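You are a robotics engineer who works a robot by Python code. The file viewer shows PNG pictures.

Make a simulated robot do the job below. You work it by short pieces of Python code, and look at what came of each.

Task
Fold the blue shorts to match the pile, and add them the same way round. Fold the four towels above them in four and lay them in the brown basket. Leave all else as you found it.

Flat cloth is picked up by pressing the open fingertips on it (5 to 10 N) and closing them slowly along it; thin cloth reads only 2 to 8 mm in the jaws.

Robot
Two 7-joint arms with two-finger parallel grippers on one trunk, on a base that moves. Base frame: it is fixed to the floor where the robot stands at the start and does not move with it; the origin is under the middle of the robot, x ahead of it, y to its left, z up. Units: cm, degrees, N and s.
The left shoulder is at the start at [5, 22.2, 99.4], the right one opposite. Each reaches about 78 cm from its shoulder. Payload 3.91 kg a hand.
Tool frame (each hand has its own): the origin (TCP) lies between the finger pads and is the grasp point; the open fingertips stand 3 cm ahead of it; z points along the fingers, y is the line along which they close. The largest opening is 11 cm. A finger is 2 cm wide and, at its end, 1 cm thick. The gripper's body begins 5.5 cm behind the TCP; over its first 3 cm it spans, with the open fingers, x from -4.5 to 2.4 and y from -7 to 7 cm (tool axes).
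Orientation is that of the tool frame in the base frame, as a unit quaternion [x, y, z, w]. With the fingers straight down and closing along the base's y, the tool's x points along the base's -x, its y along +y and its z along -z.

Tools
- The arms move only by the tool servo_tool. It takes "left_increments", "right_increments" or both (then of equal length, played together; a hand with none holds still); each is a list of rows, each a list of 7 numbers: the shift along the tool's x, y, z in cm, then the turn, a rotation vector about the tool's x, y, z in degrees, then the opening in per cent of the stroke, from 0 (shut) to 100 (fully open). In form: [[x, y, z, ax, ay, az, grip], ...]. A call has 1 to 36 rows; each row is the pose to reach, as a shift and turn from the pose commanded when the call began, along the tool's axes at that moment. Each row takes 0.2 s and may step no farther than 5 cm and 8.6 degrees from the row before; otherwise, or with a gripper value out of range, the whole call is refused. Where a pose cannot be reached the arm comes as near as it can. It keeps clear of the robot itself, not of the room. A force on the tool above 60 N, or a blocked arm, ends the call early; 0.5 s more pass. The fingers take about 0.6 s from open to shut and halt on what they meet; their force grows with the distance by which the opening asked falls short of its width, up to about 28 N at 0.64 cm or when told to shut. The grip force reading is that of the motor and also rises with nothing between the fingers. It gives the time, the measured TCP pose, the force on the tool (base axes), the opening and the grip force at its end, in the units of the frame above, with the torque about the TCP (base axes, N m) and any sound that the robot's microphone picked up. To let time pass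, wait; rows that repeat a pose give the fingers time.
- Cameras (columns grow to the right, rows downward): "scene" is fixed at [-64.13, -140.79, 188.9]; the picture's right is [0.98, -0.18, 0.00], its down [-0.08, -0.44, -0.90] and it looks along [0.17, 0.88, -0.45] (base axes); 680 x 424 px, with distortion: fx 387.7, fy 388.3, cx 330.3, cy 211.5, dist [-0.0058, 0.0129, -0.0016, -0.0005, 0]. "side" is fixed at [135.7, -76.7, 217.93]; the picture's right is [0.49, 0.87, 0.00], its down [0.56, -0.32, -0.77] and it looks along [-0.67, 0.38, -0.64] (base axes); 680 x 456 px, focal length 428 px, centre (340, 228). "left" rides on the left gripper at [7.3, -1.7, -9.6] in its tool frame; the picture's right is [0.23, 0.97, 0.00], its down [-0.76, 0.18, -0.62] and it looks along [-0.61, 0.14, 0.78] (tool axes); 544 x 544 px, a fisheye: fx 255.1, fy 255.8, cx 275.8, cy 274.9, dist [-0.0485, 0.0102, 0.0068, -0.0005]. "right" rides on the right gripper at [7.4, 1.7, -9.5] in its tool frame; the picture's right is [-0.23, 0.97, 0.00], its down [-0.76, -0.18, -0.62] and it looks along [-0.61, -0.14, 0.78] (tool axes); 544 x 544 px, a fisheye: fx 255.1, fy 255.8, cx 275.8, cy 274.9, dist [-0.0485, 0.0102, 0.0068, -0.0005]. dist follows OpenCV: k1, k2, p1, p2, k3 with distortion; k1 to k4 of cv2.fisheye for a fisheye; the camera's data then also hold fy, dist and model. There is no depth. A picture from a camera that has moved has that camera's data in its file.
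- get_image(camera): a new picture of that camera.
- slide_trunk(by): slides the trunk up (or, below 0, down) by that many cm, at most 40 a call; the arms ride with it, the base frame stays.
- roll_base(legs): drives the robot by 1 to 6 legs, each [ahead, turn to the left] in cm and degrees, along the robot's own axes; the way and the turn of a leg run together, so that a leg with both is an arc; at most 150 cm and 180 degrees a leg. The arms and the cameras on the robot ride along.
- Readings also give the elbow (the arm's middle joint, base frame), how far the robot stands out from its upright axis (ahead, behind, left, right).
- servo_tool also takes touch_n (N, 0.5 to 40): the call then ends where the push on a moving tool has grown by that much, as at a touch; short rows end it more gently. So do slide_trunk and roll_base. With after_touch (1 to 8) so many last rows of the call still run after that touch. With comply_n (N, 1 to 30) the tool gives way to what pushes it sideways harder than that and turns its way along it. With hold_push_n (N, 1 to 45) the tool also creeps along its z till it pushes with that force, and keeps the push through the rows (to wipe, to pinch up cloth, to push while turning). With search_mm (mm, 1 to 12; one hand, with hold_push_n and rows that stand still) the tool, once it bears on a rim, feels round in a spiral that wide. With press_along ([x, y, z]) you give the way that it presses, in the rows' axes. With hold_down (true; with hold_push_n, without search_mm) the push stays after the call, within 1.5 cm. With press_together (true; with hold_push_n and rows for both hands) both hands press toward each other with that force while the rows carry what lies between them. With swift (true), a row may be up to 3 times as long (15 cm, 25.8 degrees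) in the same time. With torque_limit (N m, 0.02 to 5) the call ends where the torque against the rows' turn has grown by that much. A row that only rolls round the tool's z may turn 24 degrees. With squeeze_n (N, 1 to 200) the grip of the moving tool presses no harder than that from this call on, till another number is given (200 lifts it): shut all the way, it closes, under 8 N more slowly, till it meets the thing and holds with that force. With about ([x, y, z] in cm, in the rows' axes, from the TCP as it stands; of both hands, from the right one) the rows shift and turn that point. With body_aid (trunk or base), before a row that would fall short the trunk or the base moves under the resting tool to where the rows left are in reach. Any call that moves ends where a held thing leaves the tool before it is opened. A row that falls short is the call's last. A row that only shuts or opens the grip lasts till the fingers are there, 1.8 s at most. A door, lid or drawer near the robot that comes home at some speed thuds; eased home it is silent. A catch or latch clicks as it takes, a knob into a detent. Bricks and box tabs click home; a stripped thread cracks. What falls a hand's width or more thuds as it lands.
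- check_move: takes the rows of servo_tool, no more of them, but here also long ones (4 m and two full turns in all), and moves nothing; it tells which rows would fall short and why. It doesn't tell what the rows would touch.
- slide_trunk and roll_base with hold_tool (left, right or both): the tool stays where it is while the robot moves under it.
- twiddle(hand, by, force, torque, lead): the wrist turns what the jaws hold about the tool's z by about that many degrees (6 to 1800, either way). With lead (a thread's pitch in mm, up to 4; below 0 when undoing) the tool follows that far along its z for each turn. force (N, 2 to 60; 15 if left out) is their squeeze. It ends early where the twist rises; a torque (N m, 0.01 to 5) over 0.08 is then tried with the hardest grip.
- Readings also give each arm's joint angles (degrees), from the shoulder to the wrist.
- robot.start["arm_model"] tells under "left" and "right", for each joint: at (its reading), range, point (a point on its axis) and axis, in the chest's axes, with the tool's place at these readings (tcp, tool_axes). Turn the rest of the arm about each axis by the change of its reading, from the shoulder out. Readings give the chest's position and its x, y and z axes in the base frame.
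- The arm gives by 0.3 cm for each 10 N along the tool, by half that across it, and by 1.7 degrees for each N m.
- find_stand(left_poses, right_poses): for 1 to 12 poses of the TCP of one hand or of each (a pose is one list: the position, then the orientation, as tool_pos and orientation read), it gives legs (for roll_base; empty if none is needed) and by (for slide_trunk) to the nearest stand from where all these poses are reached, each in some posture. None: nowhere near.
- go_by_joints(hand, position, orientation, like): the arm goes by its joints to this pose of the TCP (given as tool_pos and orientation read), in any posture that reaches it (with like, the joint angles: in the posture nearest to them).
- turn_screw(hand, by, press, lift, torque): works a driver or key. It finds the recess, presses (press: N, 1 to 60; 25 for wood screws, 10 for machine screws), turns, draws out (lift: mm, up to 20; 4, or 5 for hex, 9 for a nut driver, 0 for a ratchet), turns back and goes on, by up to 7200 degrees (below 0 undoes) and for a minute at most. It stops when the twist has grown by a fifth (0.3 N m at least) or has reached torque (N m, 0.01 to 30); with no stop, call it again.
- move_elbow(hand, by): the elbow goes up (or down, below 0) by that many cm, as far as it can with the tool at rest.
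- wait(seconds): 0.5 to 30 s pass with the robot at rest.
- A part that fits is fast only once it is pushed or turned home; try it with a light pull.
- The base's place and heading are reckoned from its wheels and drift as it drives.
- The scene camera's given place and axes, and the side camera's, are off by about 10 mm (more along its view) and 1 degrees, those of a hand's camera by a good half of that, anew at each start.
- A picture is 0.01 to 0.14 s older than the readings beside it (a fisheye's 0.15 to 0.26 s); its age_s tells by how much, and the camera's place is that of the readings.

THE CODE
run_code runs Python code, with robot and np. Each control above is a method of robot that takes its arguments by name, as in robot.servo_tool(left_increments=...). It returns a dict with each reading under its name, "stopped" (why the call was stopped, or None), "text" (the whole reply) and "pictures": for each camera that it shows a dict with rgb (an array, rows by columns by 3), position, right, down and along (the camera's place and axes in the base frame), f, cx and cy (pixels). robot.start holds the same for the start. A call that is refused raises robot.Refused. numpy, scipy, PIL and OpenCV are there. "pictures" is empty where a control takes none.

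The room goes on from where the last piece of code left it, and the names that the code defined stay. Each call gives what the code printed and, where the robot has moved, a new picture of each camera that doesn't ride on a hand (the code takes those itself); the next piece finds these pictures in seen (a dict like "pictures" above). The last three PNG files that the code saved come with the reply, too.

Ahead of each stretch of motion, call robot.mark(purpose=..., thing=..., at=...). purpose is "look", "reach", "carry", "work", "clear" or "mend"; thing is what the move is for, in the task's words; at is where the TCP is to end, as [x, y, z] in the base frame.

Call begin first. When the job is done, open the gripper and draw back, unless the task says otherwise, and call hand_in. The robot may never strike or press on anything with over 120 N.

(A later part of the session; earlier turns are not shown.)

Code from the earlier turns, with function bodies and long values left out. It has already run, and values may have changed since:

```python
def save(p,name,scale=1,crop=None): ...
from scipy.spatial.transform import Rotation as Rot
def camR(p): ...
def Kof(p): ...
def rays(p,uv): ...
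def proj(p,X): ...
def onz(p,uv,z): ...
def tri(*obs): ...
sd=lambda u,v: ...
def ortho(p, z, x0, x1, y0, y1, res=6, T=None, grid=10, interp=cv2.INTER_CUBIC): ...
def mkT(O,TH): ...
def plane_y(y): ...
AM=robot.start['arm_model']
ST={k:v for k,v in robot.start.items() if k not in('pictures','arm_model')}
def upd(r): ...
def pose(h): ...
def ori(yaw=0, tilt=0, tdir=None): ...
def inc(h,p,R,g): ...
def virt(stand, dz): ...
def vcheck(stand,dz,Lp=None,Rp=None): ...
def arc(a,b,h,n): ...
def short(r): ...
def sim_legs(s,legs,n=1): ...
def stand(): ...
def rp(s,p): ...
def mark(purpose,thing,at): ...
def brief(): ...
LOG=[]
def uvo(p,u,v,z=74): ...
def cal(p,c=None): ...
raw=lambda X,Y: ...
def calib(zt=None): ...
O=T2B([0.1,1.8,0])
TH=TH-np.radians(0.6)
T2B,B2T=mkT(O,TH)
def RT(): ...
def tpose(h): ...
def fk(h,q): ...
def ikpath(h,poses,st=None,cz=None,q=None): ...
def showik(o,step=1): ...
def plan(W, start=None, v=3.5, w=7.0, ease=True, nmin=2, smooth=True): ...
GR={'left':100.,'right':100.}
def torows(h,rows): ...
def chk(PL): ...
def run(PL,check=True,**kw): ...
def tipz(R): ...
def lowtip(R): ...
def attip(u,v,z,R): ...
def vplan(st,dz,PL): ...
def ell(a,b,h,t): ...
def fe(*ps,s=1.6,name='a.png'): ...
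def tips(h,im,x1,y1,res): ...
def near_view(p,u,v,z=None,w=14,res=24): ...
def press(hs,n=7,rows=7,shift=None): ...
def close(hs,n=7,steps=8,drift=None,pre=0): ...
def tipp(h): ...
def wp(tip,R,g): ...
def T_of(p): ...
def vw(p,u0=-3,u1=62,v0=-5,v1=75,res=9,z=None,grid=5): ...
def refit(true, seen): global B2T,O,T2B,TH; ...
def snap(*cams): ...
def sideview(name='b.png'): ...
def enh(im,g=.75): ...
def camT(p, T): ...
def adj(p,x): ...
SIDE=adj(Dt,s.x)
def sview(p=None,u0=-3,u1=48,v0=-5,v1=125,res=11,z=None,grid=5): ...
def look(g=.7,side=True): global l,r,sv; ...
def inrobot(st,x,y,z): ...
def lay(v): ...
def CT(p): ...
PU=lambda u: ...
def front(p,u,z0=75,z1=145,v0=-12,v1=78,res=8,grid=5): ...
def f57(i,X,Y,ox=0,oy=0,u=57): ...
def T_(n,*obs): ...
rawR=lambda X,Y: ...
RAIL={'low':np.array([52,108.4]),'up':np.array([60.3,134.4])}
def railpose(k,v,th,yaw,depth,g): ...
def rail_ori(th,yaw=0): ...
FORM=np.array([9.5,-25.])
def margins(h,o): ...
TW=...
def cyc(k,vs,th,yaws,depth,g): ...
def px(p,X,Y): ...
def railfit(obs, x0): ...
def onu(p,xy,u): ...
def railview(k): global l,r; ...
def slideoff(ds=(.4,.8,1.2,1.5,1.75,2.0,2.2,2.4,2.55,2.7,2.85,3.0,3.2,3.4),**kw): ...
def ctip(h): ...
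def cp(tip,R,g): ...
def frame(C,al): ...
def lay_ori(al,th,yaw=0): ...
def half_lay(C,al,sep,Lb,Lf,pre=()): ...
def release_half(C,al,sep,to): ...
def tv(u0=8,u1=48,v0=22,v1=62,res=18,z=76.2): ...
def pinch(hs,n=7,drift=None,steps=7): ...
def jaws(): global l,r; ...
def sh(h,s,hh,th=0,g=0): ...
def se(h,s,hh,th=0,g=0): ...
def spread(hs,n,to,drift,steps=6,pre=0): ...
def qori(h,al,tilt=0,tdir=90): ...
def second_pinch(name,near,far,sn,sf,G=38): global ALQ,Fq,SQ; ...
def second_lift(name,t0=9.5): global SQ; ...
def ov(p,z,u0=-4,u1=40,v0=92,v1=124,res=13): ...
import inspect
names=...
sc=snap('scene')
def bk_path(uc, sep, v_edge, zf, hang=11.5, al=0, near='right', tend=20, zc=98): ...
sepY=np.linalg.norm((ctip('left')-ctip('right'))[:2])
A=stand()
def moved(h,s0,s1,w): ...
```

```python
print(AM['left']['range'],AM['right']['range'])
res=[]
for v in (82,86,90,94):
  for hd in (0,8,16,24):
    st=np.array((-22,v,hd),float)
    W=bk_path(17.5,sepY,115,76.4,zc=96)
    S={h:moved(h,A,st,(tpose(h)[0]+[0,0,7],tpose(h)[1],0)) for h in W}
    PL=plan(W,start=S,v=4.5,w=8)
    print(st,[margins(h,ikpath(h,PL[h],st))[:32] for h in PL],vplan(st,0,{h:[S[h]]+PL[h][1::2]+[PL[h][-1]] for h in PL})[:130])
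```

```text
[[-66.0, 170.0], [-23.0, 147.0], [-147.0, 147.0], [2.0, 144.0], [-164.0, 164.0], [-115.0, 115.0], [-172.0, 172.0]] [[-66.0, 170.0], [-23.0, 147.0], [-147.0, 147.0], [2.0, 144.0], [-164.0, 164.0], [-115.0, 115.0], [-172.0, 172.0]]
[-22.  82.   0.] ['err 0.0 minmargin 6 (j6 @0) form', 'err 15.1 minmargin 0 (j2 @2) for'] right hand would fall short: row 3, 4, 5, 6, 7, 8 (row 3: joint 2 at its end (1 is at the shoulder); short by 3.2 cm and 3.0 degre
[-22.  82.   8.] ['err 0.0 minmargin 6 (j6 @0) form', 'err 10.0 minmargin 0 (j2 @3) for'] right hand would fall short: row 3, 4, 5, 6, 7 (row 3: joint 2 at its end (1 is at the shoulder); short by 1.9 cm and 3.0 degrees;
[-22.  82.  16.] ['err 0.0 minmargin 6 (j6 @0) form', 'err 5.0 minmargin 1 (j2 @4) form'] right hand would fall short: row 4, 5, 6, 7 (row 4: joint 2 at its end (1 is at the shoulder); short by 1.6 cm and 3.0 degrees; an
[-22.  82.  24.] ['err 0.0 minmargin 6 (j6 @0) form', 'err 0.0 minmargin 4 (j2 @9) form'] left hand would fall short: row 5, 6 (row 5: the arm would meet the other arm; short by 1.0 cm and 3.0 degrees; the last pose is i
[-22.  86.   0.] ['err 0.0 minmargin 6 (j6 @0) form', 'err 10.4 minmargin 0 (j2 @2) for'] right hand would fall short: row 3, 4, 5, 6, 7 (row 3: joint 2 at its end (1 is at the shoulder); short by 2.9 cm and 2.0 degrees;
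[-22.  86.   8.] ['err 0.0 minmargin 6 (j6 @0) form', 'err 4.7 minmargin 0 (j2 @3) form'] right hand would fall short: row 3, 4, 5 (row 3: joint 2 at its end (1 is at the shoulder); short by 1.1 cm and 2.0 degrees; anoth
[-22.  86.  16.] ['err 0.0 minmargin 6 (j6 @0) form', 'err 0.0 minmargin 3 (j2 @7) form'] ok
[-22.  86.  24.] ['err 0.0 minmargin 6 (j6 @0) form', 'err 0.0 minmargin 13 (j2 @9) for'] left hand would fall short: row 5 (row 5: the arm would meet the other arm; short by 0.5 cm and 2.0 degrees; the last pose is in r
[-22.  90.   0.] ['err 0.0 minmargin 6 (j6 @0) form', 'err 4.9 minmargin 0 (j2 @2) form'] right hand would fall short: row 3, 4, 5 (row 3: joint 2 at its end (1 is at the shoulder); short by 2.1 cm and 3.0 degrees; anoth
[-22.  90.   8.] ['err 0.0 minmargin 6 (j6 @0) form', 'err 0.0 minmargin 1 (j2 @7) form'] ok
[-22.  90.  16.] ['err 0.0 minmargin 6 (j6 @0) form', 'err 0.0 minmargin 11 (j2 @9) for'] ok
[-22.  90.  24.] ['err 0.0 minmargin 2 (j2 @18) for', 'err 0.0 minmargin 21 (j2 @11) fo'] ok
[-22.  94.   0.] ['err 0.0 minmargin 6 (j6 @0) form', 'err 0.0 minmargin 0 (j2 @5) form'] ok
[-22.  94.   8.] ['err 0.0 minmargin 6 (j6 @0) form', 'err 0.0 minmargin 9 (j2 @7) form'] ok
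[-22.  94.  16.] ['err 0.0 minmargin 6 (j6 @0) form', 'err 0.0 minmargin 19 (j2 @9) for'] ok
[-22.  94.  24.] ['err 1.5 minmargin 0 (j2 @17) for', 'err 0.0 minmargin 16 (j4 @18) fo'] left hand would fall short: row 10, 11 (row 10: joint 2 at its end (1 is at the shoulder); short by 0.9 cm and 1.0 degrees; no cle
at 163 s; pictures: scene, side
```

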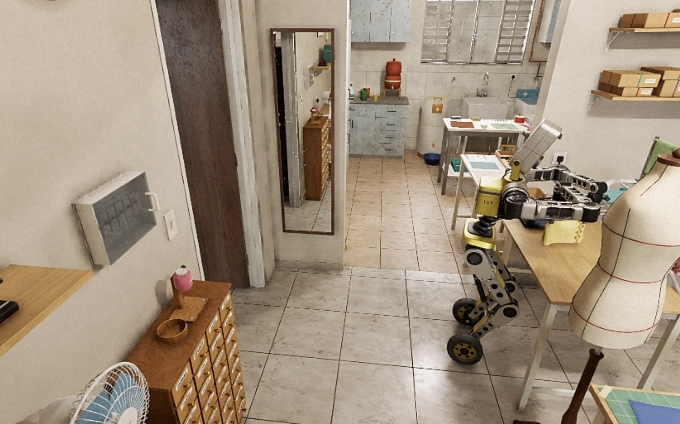

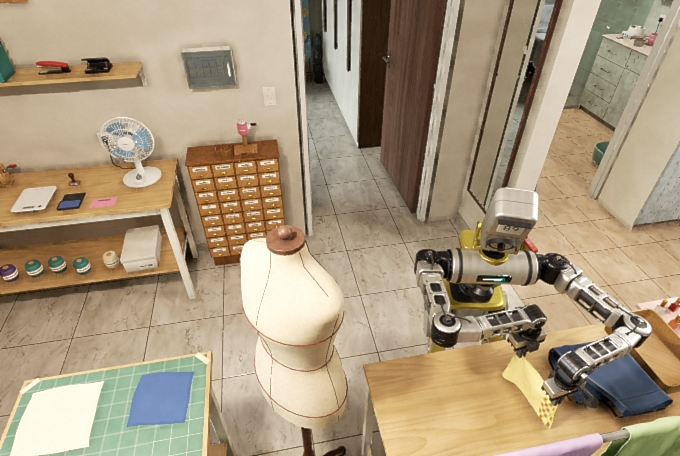

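```python
st=np.array((-22,91,15),float)
W=bk_path(17.5,sepY,115,76.4,zc=97)
S={h:moved(h,A,st,(tpose(h)[0]+[0,0,8],tpose(h)[1],0)) for h in W}
PL=plan(W,start=S,v=4.5,w=8)
for h in PL: showik(ikpath(h,[S[h]]+PL[h],st),3)
sc=snap('scene'); save(sc,'a.png',5,(440,90,680,300))
c=CT(sc)
for xy in[(540,125),(552,60),(562,5),(559,158)]:
    d=rays(c,[xy])[0]; o=c['position']
    print(xy,[ (o+d*(v-o[1])/d[1]).round() for v in(120,130,140)])
from scipy.optimize import minimize
def route(s0,s1,x0,ulim=-8):
    def legs(x): return [[x[2*i],x[2*i+1]] for i in range(len(x)//2)]
    def near(x):
        P=sim_legs(s0,legs(x),8); h=np.radians(P[:,2]); return ulim-(P[:,0]+2*np.cos(h)+17.5*np.abs(np.sin(h)))
    def cost(x): return sum(np.hypot(d,t*.45) for d,t in legs(x))
    s=minimize(cost,x0,constraints=[{'type':'eq','fun':lambda x:sim_legs(s0,legs(x))[-1]-s1},{'type':'ineq','fun':near}],method='SLSQP')
    L=[[round(float(d),1),round(float(t),1)] for d,t in legs(s.x)]; print(s.success,round(s.fun),L,sim_legs(s0,L).round(1).tolist()); return L
for x0 in([-20,30,10,60,30,-60],[-25,-20,5,100,30,-50],[-20,80,40,-50],[-20,20,20,60,25,0,8,-60]):
    route(A,st,x0,-7.5)
```

```text
[  95   35  -78   96   95 -110  -98] err 0.0 elbow [ -2. 135. 112.] wrist [ 18. 116. 119.]
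[  95   26  -79   82   90 -108 -124] err 0.0 elbow [  1. 132. 113.] wrist [ 23. 115. 119.]
[  95   20  -80   71   88 -105 -143] err 0.0 elbow [  3. 129. 113.] wrist [ 26. 114. 119.]
[  90   21  -83   73   84  -99 -144] err 0.0 elbow [  2. 129. 110.] wrist [ 26. 114. 113.]
[  84   13  -89   71   77  -95 -137] err 0.0 elbow [  4. 126. 107.] wrist [ 26. 107. 106.]
[  79   -3  -96   59   71  -94 -131] err 0.0 elbow [  6. 118. 104.] wrist [26. 98. 99.]
[  79   -6  -97   56   70  -94 -131] err 0.0 elbow [  6. 116. 104.] wrist [26. 96. 98.]
[100  -1 -80 104 -77  91 -94] err 0.0 elbow [ 16.  81. 115.] wrist [  3. 106. 119.]
[102  -6 -83  90 -78  91 -83] err 0.0 elbow [ 15.  83. 116.] wrist [  6. 110. 119.]
[103 -10 -85  79 -79  91 -76] err 0.0 elbow [ 14.  85. 116.] wrist [  8. 113. 119.]
[ 97 -11 -90  79 -84  86 -75] err 0.0 elbow [ 14.  86. 113.] wrist [  9. 114. 113.]
[ 90   1 -98  97 -94  73 -68] err 0.0 elbow [ 17.  80. 110.] wrist [  9. 107. 106.]
[  84   17 -105  114 -111   60  -63] err 0.0 elbow [ 18.  72. 106.] wrist [ 9. 98. 99.]
[  82   20 -106  116 -115   58  -62] err 0.0 elbow [ 18.  70. 105.] wrist [ 9. 96. 98.]
(540, 125) [array([ 19., 120., 125.]), array([ 23., 130., 123.]), array([ 26., 140., 121.])]
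(552, 60) [array([ 17., 120., 165.]), array([ 20., 130., 165.]), array([ 24., 140., 164.])]
(562, 5) [array([ 15., 120., 195.]), array([ 18., 130., 195.]), array([ 22., 140., 196.])]
(559, 158) [array([ 36., 120., 104.]), array([ 41., 130., 100.]), array([ 45., 140.,  97.])]
True 129 [[-22.0, 80.2], [44.1, 34.8], [11.4, -85.9]] [[-32.4, 39.1, 66.1], [-27.5, 82.3, 100.9], [-22.0, 91.0, 15.0]]
True 114 [[-20.4, -76.5], [-35.3, 36.0], [16.0, 69.6]] [[-25.8, 63.0, -90.6], [-36.2, 96.1, -54.6], [-22.0, 91.0, 15.0]]
True 201 [[-29.1, 188.0], [85.5, -158.9]] [[-17.3, 30.6, 173.9], [-22.0, 91.0, 15.0]]
True 120 [[-23.4, 43.2], [12.7, 56.3], [33.2, -9.5], [4.4, -61.0]] [[-36.9, 45.0, 29.1], [-30.3, 55.3, 85.4], [-24.9, 88.0, 75.9], [-21.9, 91.0, 14.9]]
at 163 s; pictures: a.png
```

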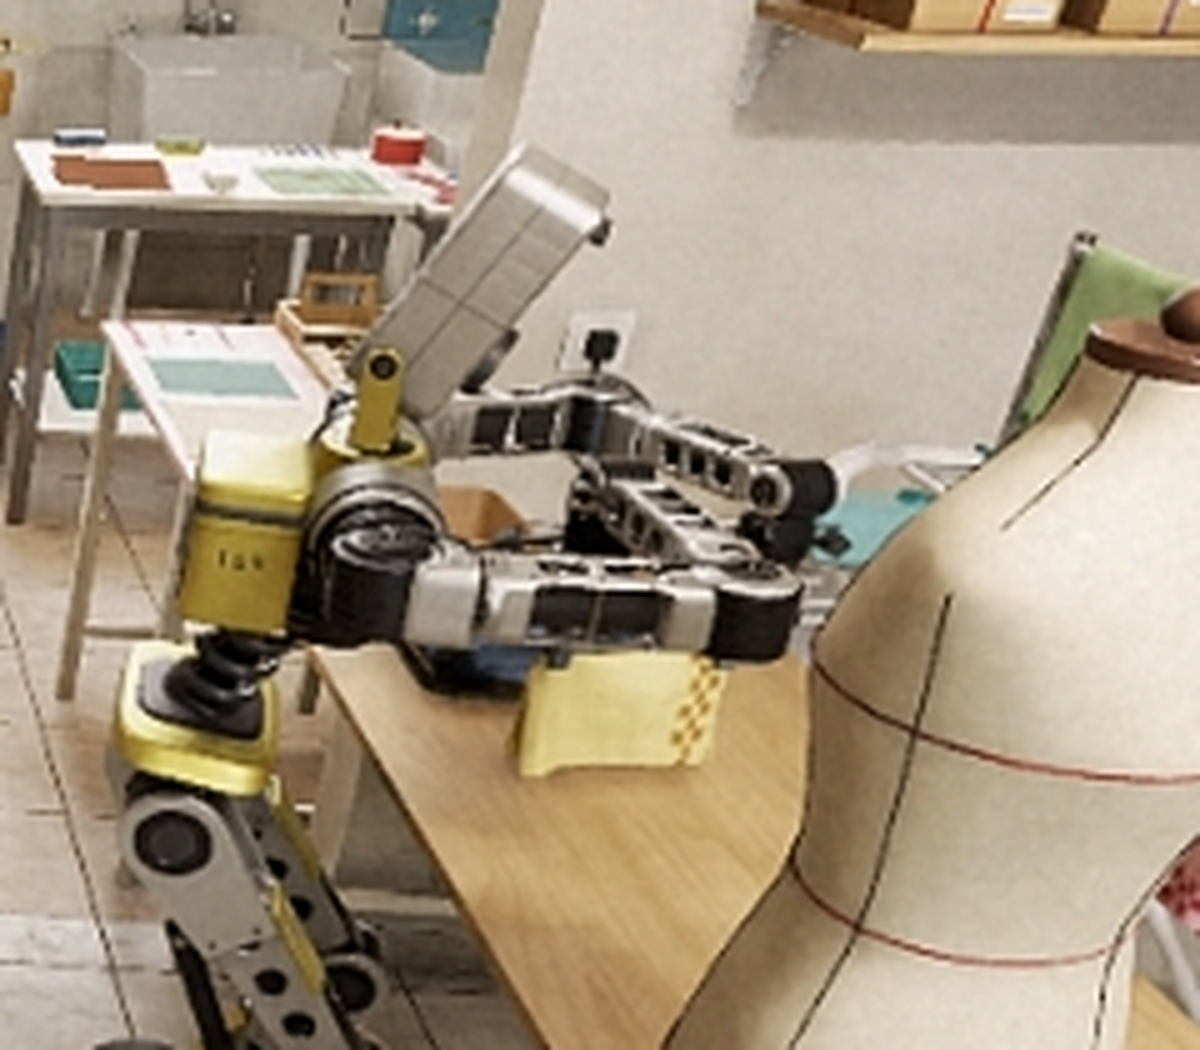

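```python
c=CT(sc)
for xy in[(270,268),(310,270),(343,270),(400,270),(450,271)]: print('scene',xy,onz(c,[xy],0)[0].round())
sv=snap('side'); cs=CT(sv)
save(enh(sv['rgb'],.8),'a.png',4,(440,100,680,456))
print([(i,p['cam'],round(p['t'])) for i,p in enumerate(LOG) if p['cam'] in('left','right')])
```

```text
scene (270, 268) [-171.  107.    0.]
scene (310, 270) [-137.  110.    0.]
scene (343, 270) [-110.  114.    0.]
scene (400, 270) [-62. 121.   0.]
scene (450, 271) [-21. 126.   0.]
[(0, 'left', 9), (1, 'right', 9), (2, 'left', 11), (3, 'right', 11), (4, 'left', 13), (5, 'right', 13), (6, 'right', 17), (7, 'left', 19), (8, 'left', 22), (9, 'left', 25), (10, 'right', 25), (12, 'left', 32), (13, 'right', 32), (14, 'left', 36), (15, 'right', 36), (17, 'left', 40), (18, 'right', 40), (20, 'left', 42), (21, 'right', 42), (22, 'left', 45), (23, 'right', 45), (25, 'left', 48), (26, 'right', 48), (28, 'left', 56), (29, 'right', 56), (31, 'left', 58), (32, 'right', 58), (35, 'left', 65), (36, 'right', 65), (39, 'left', 68), (40, 'right', 68), (43, 'left', 78), (44, 'right', 78), (47, 'left', 86), (48, 'right', 86), (50, 'left', 92), (51, 'right', 92), (52, 'left', 94), (53, 'right', 94), (54, 'left', 96), (55, 'right', 96), (56, 'left', 98), (57, 'right', 98), (58, 'left', 102), (59, 'right', 102), (60, 'left', 106), (61, 'right', 106), (64, 'left', 106), (65, 'right', 106), (67, 'left', 115), (68, 'right', 115), (70, 'left', 118), (71, 'right', 118), (72, 'left', 124), (73, 'right', 124), (74, 'left', 127), (75, 'right', 127), (77, 'left', 134), (78, 'right', 134), (80, 'left', 137), (81, 'right', 137), (82, 'left', 139), (83, 'right', 139), (84, 'left', 141), (85, 'right', 141), (86, 'left', 144), (87, 'right', 144), (88, 'left', 151), (89, 'right', 151), (90, 'left', 158), (91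, 'right', 158), (92, 'left', 160), (93, 'right', 160), (95, 'left', 160), (96, 'right', 160)]
at 163 s; pictures: a.png
```

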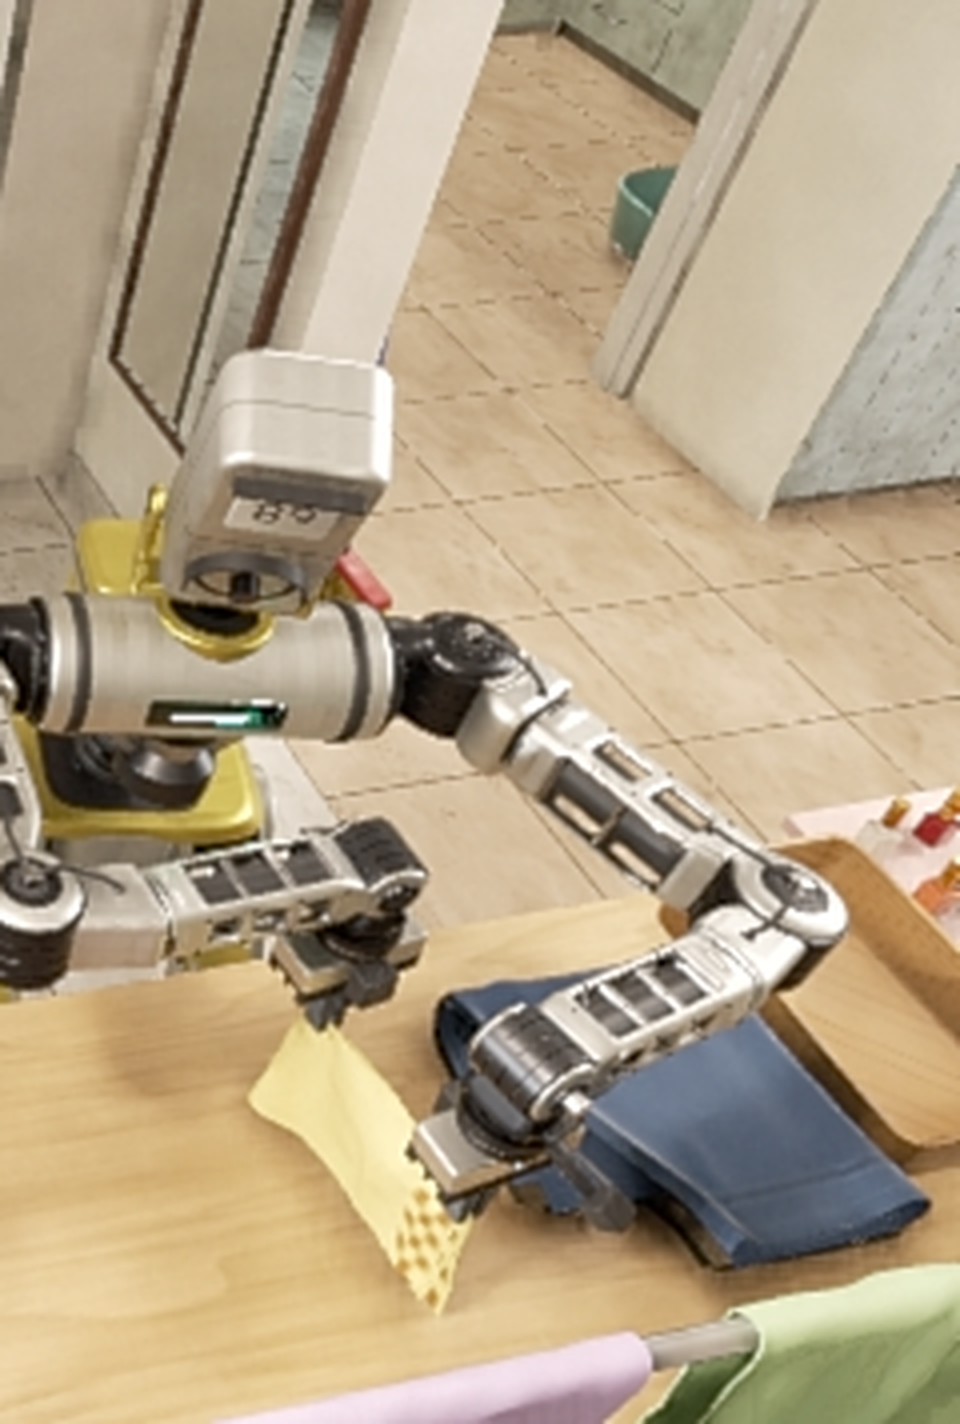

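```python
print(LOG[0]['T'],O,TH,SIDE.keys())
q=dict(SIDE)
for xy in[(440+65/4,100+510/4),(440+290/4,100+735/4),(440+350/4,100+835/4),(440+425/4,100+920/4)]: print('side thr',onz(q,[xy],0)[0].round())
s0=dict(sc); s0['T']=LOG[0]['T']; c0=CT(s0); print(c0['position'],CT(sc)['position'])
for xy in[(270,268),(343,270),(400,270),(450,271)]: print('scene',xy,onz(c0,[xy],0)[0].round())
for xy in[(540,125),(552,60),(562,5),(559,158)]:
    d=rays(c0,[xy])[0]; o=c0['position']; print(xy,[ (o+d*(v-o[1])/d[1]).round() for v in(120,130,140)])
save(enh(np.vstack([np.hstack([LOG[i]['rgb'][::-1,::-1] for i in ids]) for ids in((0,2,7),(54,56,58))]),.8),'a.png',1.2)
save(enh(np.vstack([np.hstack([LOG[i]['rgb'][::-1,::-1] for i in ids]) for ids in((60,61,43),(39,35,47))]),.8),'b.png',1.2)
```

```text
(array([ 61.37, -22.32,   0.  ]), np.float64(-0.33335788713091696)) [ 61.37 -22.24   0.  ] -0.340680681439164 dict_keys(['position', 'right', 'down', 'along', 'f', 'cx', 'cy', 'age_s', 'rgb', 'cam'])
side thr [-153.  118.    0.]
side thr [-88. 132.   0.]
side thr [-65. 130.   0.]
side thr [-48. 132.   0.]
[ -79.81 -153.    188.9 ] [ -78.66 -153.67  188.9 ]
scene (270, 268) [-170.  108.    0.]
scene (343, 270) [-109.  115.    0.]
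scene (400, 270) [-62. 122.   0.]
scene (450, 271) [-20. 126.   0.]
(540, 125) [array([ 20., 120., 125.]), array([ 24., 130., 123.]), array([ 27., 140., 121.])]
(552, 60) [array([ 18., 120., 165.]), array([ 21., 130., 165.]), array([ 25., 140., 164.])]
(562, 5) [array([ 16., 120., 195.]), array([ 19., 130., 195.]), array([ 23., 140., 196.])]
(559, 158) [array([ 37., 120., 103.]), array([ 42., 130., 100.]), array([ 46., 140.,  97.])]
at 163 s; pictures: a.png, b.png
```

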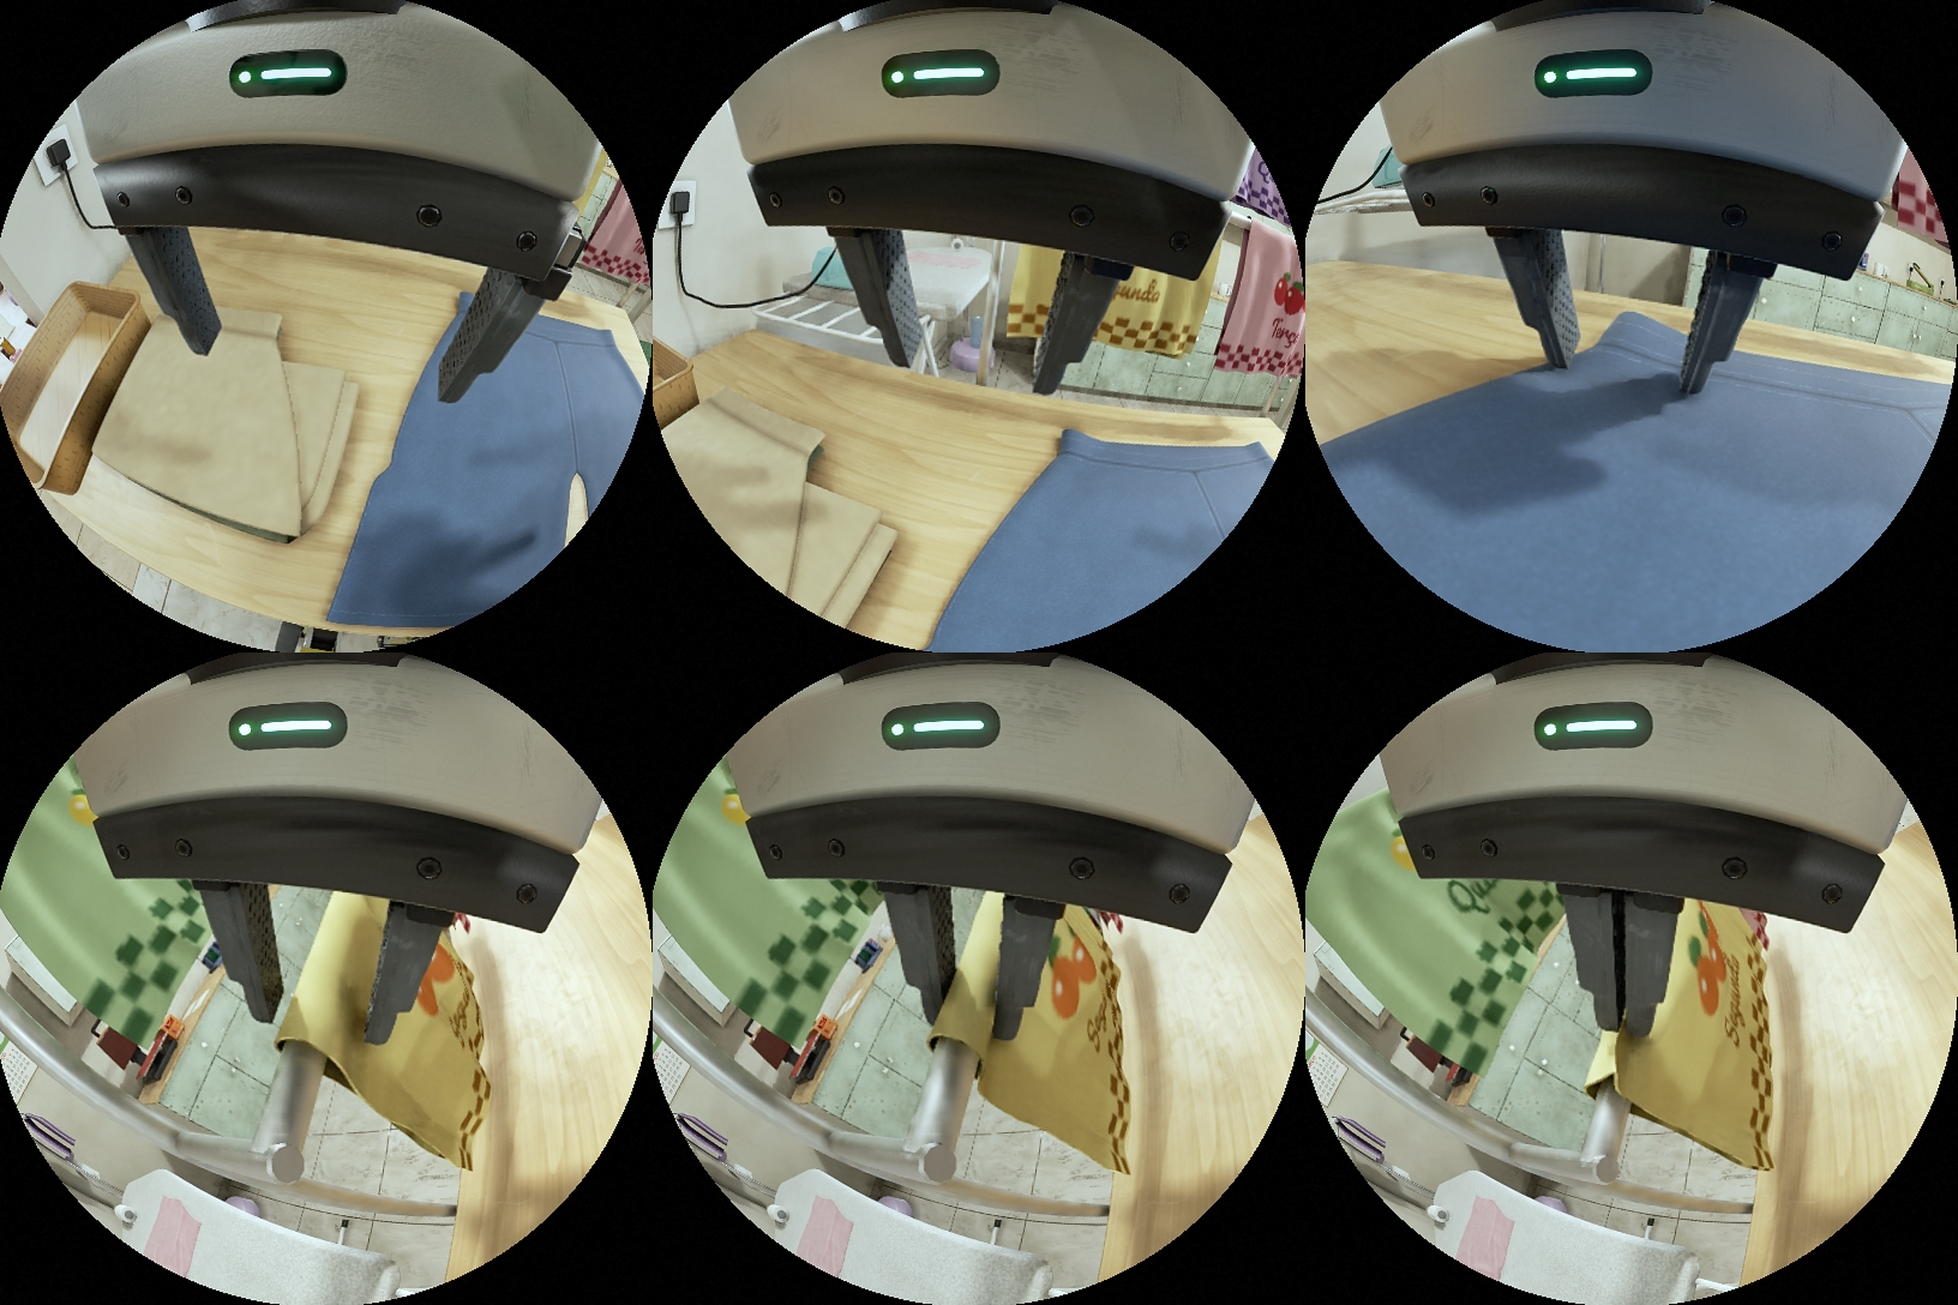

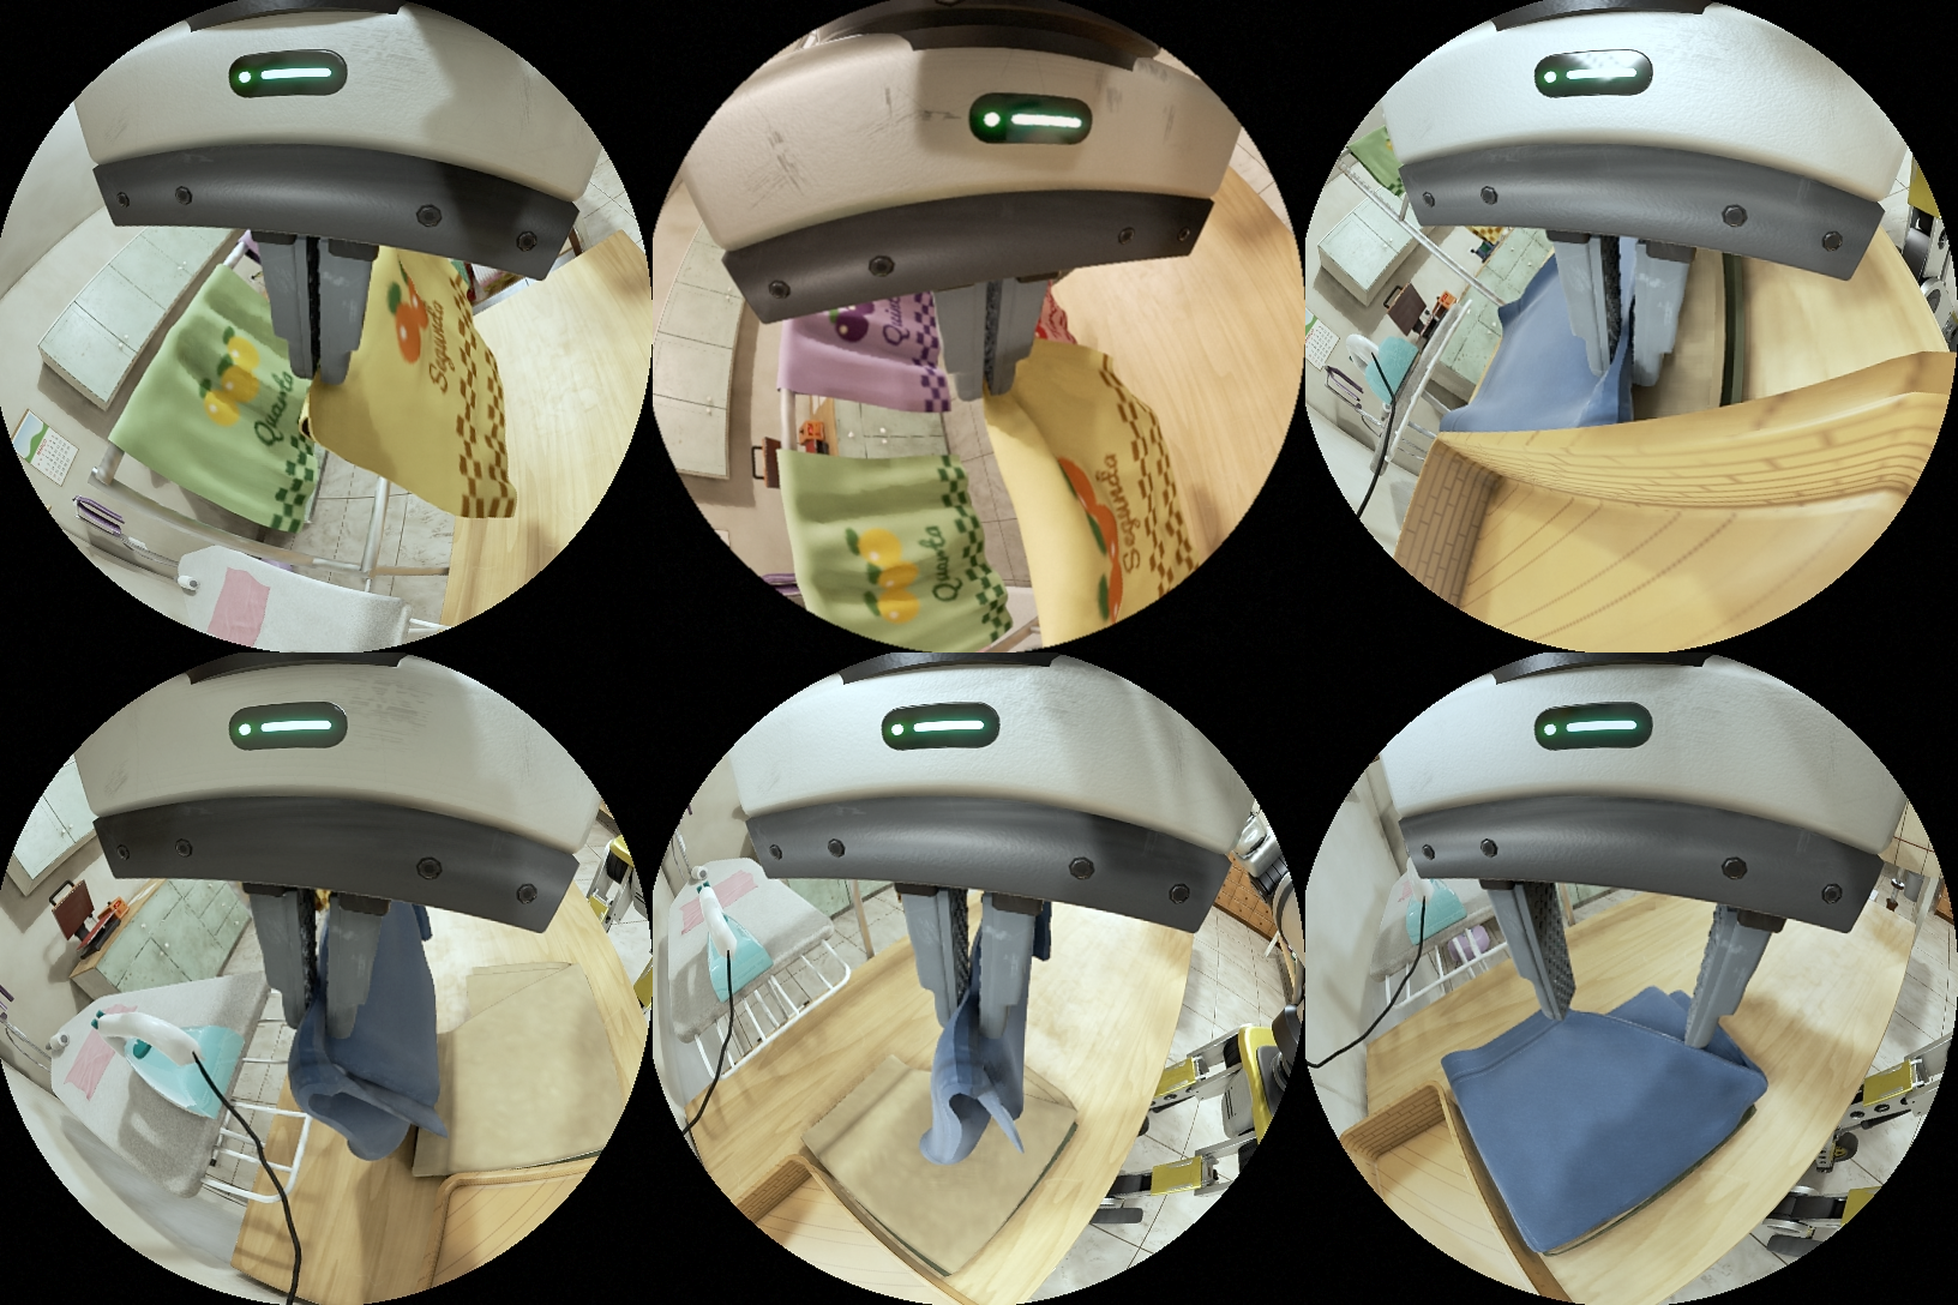

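```python
fl=lambda X,Y:(543-X,543-Y)
T_('plug',(CT(LOG[0]),fl(58/1.2,152/1.2)),(CT(LOG[2]),fl(27/1.2,205/1.2)),(c0,(560,159)))
T_('plug hands',(CT(LOG[0]),fl(58/1.2,152/1.2)),(CT(LOG[2]),fl(27/1.2,205/1.2)))
save(enh(LOG[0]['rgb'][::-1,::-1],.8),'a.png',5,(0,80,160,420))
c=CT(LOG[0]); print(c['position'])
for xy in[(8,228),(28,268)]:
    d=rays(c,[fl(*xy)])[0]; o=c['position']; print(xy,[(o+d*(v-o[1])/d[1]).round() for v in(120,125,130,140)])
```

```text
plug [ 37.9 112.8 104.7] [[3.0, -5.4], [7.9, 2.6], [4.5, 0.7]]
plug hands [ 42.8 119.6 104.5] [[0.2, -0.4], [-0.3, 0.3]]
[ 12.17  67.17 109.84]
(8, 228) [array([ 24., 120.,  93.]), array([ 25., 125.,  92.]), array([ 27., 130.,  90.]), array([ 29., 140.,  87.])]
(28, 268) [array([ 22., 120.,  84.]), array([ 23., 125.,  81.]), array([ 24., 130.,  79.]), array([ 26., 140.,  74.])]
at 163 s; pictures: a.png
```

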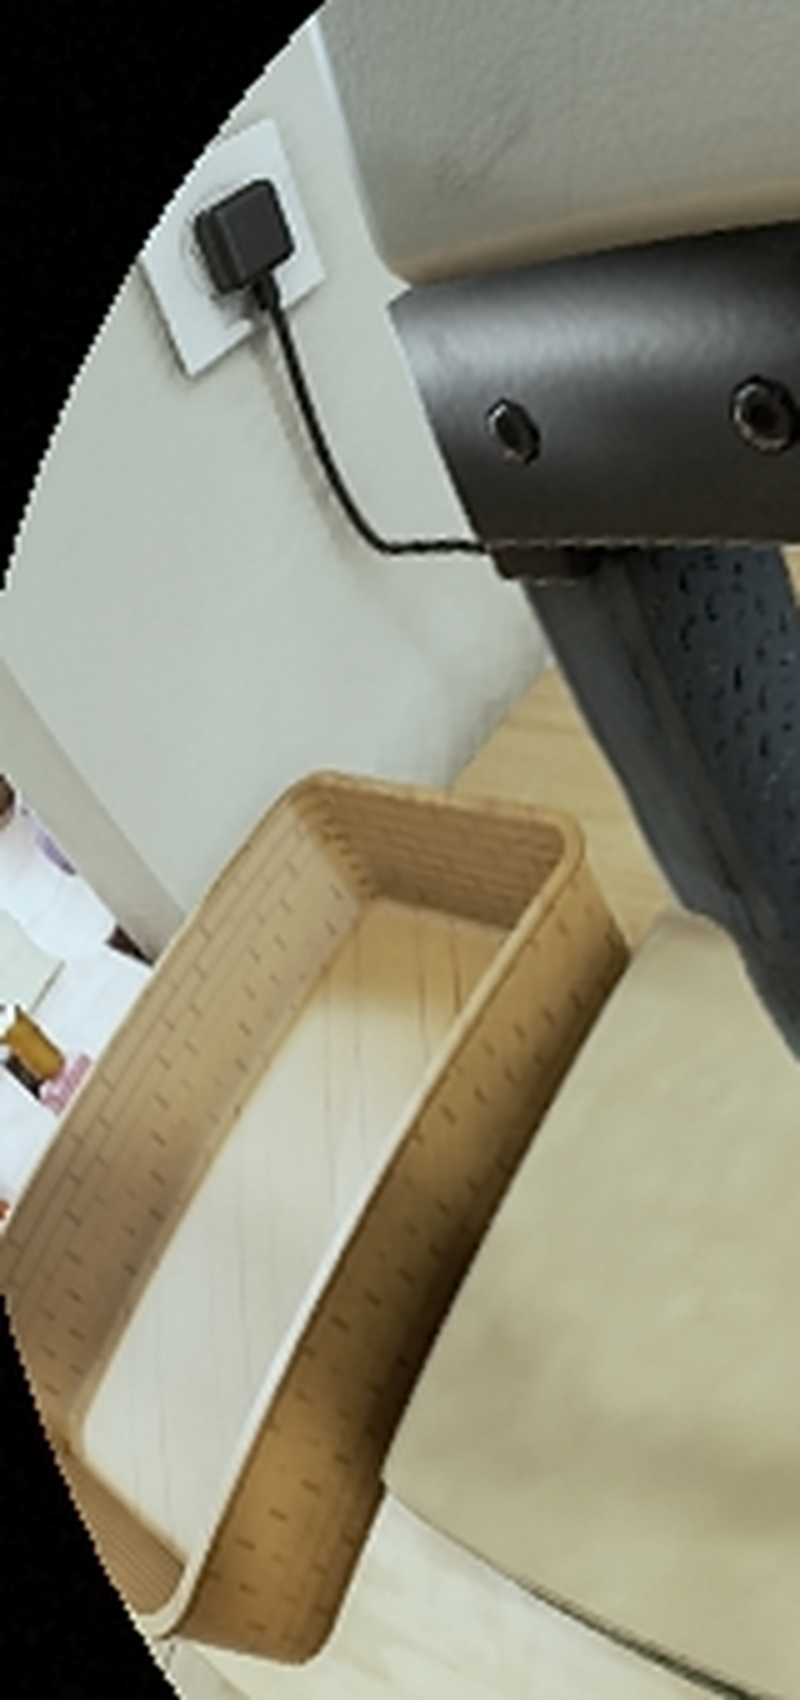

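```python
WALL=np.array([23.5,122.])
def wdist(P): P=np.atleast_2d(P); return np.hypot(np.maximum(WALL[0]-P[:,0],0),np.maximum(WALL[1]-P[:,1],0)).min()
def wallgap(h,poses,o):
    g=[]
    for w,k in zip(poses,o):
        p,R=w[0],w[1]
        arm=wdist(np.linspace(k['elbow'],k['wrist'],12))-5.5
        body=wdist(np.array([p+R.apply([x,y,z]) for x in(-4.5,2.4) for y in(-7,7) for z in(-5.5,-11)]+[p+R.apply([10,y,-9.6]) for y in(-4,4)]))
        g.append(min(arm,body))
    return min(g)
def bk_path(uc,sep,v_edge,zf,hang=11.5,al=0,near='right',t0=32,tend=20,zc=97):
    pts=[(v_edge-2.5,zc-1,t0-4),(v_edge+.5,zf+hang+1.2,t0),(v_edge-.6,zf+hang-1.2,t0),(v_edge-hang*.33,zf+hang*.66,t0-2),(v_edge-hang*.68,zf+hang*.32,(t0+tend)/2),(v_edge-hang+.5,zf+.9,tend)]
    W={}
    for h in('left','right'):
        u=uc+(-sep/2 if h==near else sep/2)
        W[h]=[cp((u,v,z),qori(h,al,t),0) for v,z,t in pts]
    return W
for u,v in ((-21,74),(-21,78),(-21,82),(-21,86)):
  for hd in (0,8,16,24):
    st=np.array((u,v,hd),float)
    W=bk_path(17.5,sepY,115,76.4,zc=97)
    S={h:moved(h,A,st,(tpose(h)[0]+[0,0,7],tpose(h)[1],0)) for h in W}
    PL=plan(W,start=S,v=4.5,w=8); o={h:ikpath(h,PL[h],st) for h in PL}
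    print(st,[margins(h,o[h])[:28] for h in PL],'wall %.1f'%wallgap('left',PL['left'],o['left']),vplan(st,0,{h:[S[h]]+PL[h][1::2]+[PL[h][-1]] for h in PL})[:120])
```

```text
[-21.  74.   0.] ['err 0.0 minmargin 1 (j6 @4) ', 'err 15.3 minmargin 0 (j2 @3)'] wall 5.3 right hand would fall short: row 4, 5, 6, 7, 8, 9, 10 (row 4: joint 2 at its end (1 is at the shoulder); short by 5.3 cm
[-21.  74.   8.] ['err 0.0 minmargin 2 (j6 @2) ', 'err 9.7 minmargin 0 (j2 @4) '] wall 5.1 right hand would fall short: row 4, 5, 6, 7 (row 4: joint 2 at its end (1 is at the shoulder); short by 3.0 cm and 4.0 d
[-21.  74.  16.] ['err 0.0 minmargin 4 (j6 @2) ', 'err 2.9 minmargin 0 (j2 @11)'] wall 5.1 right hand would fall short: row 6 (row 6: joint 2 at its end (1 is at the shoulder); short by 0.7 cm and 0.0 degrees; a
[-21.  74.  24.] ['err 0.0 minmargin 5 (j6 @1) ', 'err 0.0 minmargin 9 (j2 @12)'] wall 5.2 left hand would fall short: row 6, 7 (row 6: the arm would meet the other arm; short by 0.6 cm and 2.0 degrees; another 
[-21.  78.   0.] ['err 0.0 minmargin 0 (j6 @3) ', 'err 10.1 minmargin 0 (j2 @11'] wall 5.1 right hand would fall short: row 4, 5, 6, 7 (row 4: joint 2 at its end (1 is at the shoulder); short by 3.7 cm and 5.0 d
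[-21.  78.   8.] ['err 0.0 minmargin 2 (j6 @2) ', 'err 2.7 minmargin 0 (j2 @6) '] wall 5.1 right hand would fall short: row 5, 6 (row 5: joint 2 at its end (1 is at the shoulder); short by 1.0 cm and 1.0 degrees
[-21.  78.  16.] ['err 0.0 minmargin 3 (j6 @2) ', 'err 0.0 minmargin 7 (j2 @10)'] wall 5.1 ok
[-21.  78.  24.] ['err 0.0 minmargin 5 (j6 @1) ', 'err 0.0 minmargin 17 (j2 @12'] wall 4.2 ok
[-21.  82.   0.] ['err 0.0 minmargin 0 (j6 @5) ', 'err 4.0 minmargin 0 (j2 @8) '] wall 5.1 right hand would fall short: row 5 (row 5: joint 2 at its end (1 is at the shoulder); short by 6.9 cm and 3.0 degrees; a
[-21.  82.   8.] ['err 0.0 minmargin 1 (j6 @3) ', 'err 0.0 minmargin 6 (j2 @8) '] wall 5.1 ok
[-21.  82.  16.] ['err 0.0 minmargin 3 (j6 @2) ', 'err 0.0 minmargin 15 (j2 @10'] wall 4.9 ok
[-21.  82.  24.] ['err 0.0 minmargin 4 (j6 @2) ', 'err 0.0 minmargin 24 (j2 @0)'] wall 1.7 ok
[-21.  86.   0.] ['err 0.0 minmargin 0 (j6 @3) ', 'err 0.0 minmargin 5 (j2 @6) '] wall 4.0 ok
[-21.  86.   8.] ['err 0.0 minmargin 1 (j6 @6) ', 'err 0.0 minmargin 13 (j2 @8)'] wall 5.1 ok
[-21.  86.  16.] ['err 0.0 minmargin 3 (j6 @3) ', 'err 0.0 minmargin 22 (j2 @10'] wall 1.4 ok
[-21.  86.  24.] ['err 0.0 minmargin 4 (j6 @2) ', 'err 0.0 minmargin 24 (j2 @0)'] wall 0.0 ok
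at 163 s; pictures: scene, side
```

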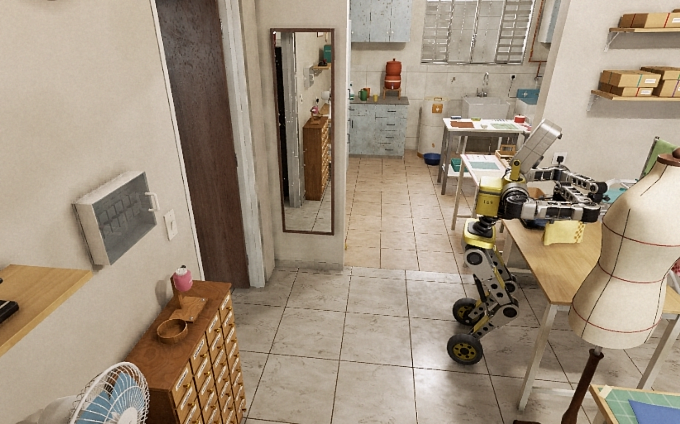

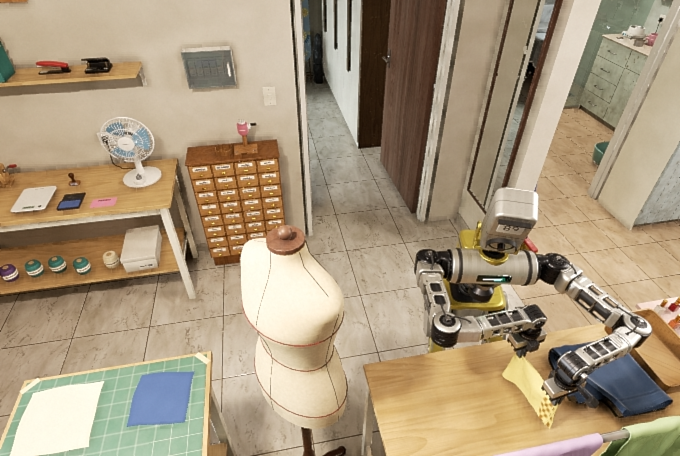

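```python
TS=np.array((-21,79.5,16.))
def sweep(s0,L,pts):
    P=sim_legs(s0,L,12); out=[]
    for s in P:
        Q=np.array([moved(None,s0,s,(p,Rot.identity(),0))[0] for p,r_ in pts]); rad=np.array([r_ for p,r_ in pts])
        out.append((min(wdist(q_)-r_ for q_,r_ in zip(Q,rad)),(np.linalg.norm(Q[:,:2]-FORM,axis=1)-rad-15.5).min()))
    return np.min(out,0).round(1)
def bodypts():
    pts=[]
    for h in('left','right'):
        p,R=tpose(h); pts+=[(p+R.apply([7.3,0,-9.6]),4),(p+R.apply([0,0,-8]),7.5),(B2T(ST[h+'_elbow']),6.5)]
    return pts
for x0 in([-20,30,10,60,30,-60],[-22,60,25,10,10,-50]):
    L=route(A,TS,x0,-7.5); print(sweep(A,L,bodypts()))
for L in ([[-22,60],[18,32],[19,-10],[7,-52]],[[-21,78],[30,10],[12,-58]],[[-22,78],[31,8],[14,-56]]):
    P=sim_legs(A,L,8); hh=np.radians(P[:,2]); print(sim_legs(A,L).round(1).tolist(),(P[:,0]+2*np.cos(hh)+17.5*np.abs(np.sin(hh))).max().round(1),sweep(A,L,bodypts()))
```

```text
True 99 [[-17.0, -63.9], [-28.4, 38.4], [20.0, 55.6]] [[-25.4, 59.6, -78.0], [-39.9, 83.4, -39.6], [-21.0, 79.5, 16.0]]
[ 7.4 18.7]
True 99 [[-17.0, -63.9], [-28.4, 38.4], [20.0, 55.6]] [[-25.4, 59.6, -78.0], [-39.9, 83.4, -39.6], [-21.0, 79.5, 16.0]]
[ 7.4 18.7]
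[[-34.4, 42.2, 45.9], [-26.0, 57.9, 77.9], [-20.5, 76.0, 67.9], [-15.4, 80.6, 15.9]] -3.5 [ 0.2 26.4]
[[-31.8, 39.8, 63.9], [-21.0, 67.8, 73.9], [-12.9, 75.9, 15.9]] -3.7 [ 3.  27.3]
[[-32.7, 39.4, 63.9], [-21.0, 68.1, 71.9], [-11.3, 77.5, 15.9]] -3.6 [ 1.3 27.3]
at 163 s; pictures: none, as the robot has not moved
```

```python
def arrive(sep,z=97.5,v=103,uc=16.5,t=22):
    return {h:cp((uc+sg*sep/2,v,z),qori(h,0,t),0) for h,sg in(('left',1),('right',-1))}
def pairpath(end,n=4,lift=True):
    # rigid move of the pinch pair from where it is to `end`
    a={h:ctip(h) for h in end}; b={h:end[h][0]+end[h][1].apply([0,0,3]) for h in end}
    c0=(a['left']+a['right'])/2; c1=(b['left']+b['right'])/2; d0=a['left']-a['right']; d1=b['left']-b['right']
    t0=np.arctan2(d0[1],d0[0]); t1=np.arctan2(d1[1],d1[0]); W={h:[] for h in end}
    for i in range(1,n+1):
        f=i/n; c=c0+(c1-c0)*f
        if lift: c[2]=c0[2]+(c1[2]-c0[2])*np.sin(f*np.pi/2)
        t=t0+(t1-t0)*f; L=np.linalg.norm(d0[:2])*(1-f)+np.linalg.norm(d1[:2])*f
        for h,sg in(('left',1),('right',-1)):
            R0=tpose(h)[1]; R=R0*Rot.from_rotvec((R0.inv()*end[h][1]).as_rotvec()*f)
            W[h].append(cp(c+sg*L/2*np.array([np.cos(t),np.sin(t),0]),R,0))
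    return W
A=stand(); E={h:moved(h,TS,A,w) for h,w in arrive(sepY).items()}
PL=plan(pairpath(E),v=2.5,w=6); print(len(PL['left']),chk(PL),[margins(h,ikpath(h,PL[h])) for h in PL],{h:E[h][0].round(1) for h in E})
LEGS=route(A,TS,[-17,-64,-28,38,20,56],-7.5)
pts=[]
for h in E:
    p,R,_=E[h]; pts+=[(p+R.apply([7.3,0,-9.6]),4),(p+R.apply([0,0,-8]),7.5),(ikpath(h,PL[h])[-1]['elbow'],6.5)]
sw=sweep(A,LEGS,pts); print(sw)
if chk(PL)=='ok' and sw.min()>5:
    mark('carry','yellow towel',arrive(sepY)['left'][0]); run(PL); brief()
    if not ST['stopped']:
        r_=upd(robot.roll_base(legs=LEGS)); print(r_['stopped']); brief(); look()
```

```text
8 ok ['err 0.0 minmargin 3 (j6 @6) form 91.7', 'err 0.0 minmargin 23 (j2 @0) form 43.8'] {'left': array([ 37.2,  44. , 100.3]), 'right': array([ 21.7,  53.1, 100.3])}
True 99 [[-17.0, -63.9], [-28.4, 38.4], [20.0, 55.6]] [[-25.4, 59.6, -78.0], [-39.9, 83.4, -39.6], [-21.0, 79.5, 16.0]]
[14.  12.5]
["left joints allow a turn about the tool's z of: [30.0, -310.0]", "right joints allow a turn about the tool's z of: [240.0, -100.0]", 'stops so far: 1']
L tcp [ 37.33  44.08 100.25] F [0.5, 1.5, -1.2] open 0.34 gf 28.3 elbow [ 24.15  65.15 118.  ] q [107.8, 10.6, -100.6, 72.7, 93.0, -103.8, -137.3]
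R tcp [ 21.76  53.13 100.17] F [-0.9, 0.7, -0.9] open 0.44 gf 5.2 elbow [ 13.87  18.75 113.7 ] q [98.0, 2.8, -81.1, 100.6, -89.5, 77.6, -65.0]
t 164.6 stand [-14.21  47.99 -14.08] chest z 109.24 stopped None
None
L tcp [ 25.94 103.25 100.23] F [0.2, 0.8, -0.2] open 0.34 gf 28.2 elbow [  3.95 114.65 117.9 ] q [107.6, 10.6, -100.3, 72.6, 92.8, -104.0, -137.3]
R tcp [  7.9  103.07 100.19] F [0.0, 0.4, -1.7] open 0.44 gf 5.0 elbow [ 18.69  69.48 113.7 ] q [98.0, 2.9, -81.1, 100.7, -89.4, 77.7, -65.0]
t 172.2 stand [-20.54  80.17  16.92] chest z 109.24 stopped None
at 173 s; pictures: scene, side, a.png, b.png
```

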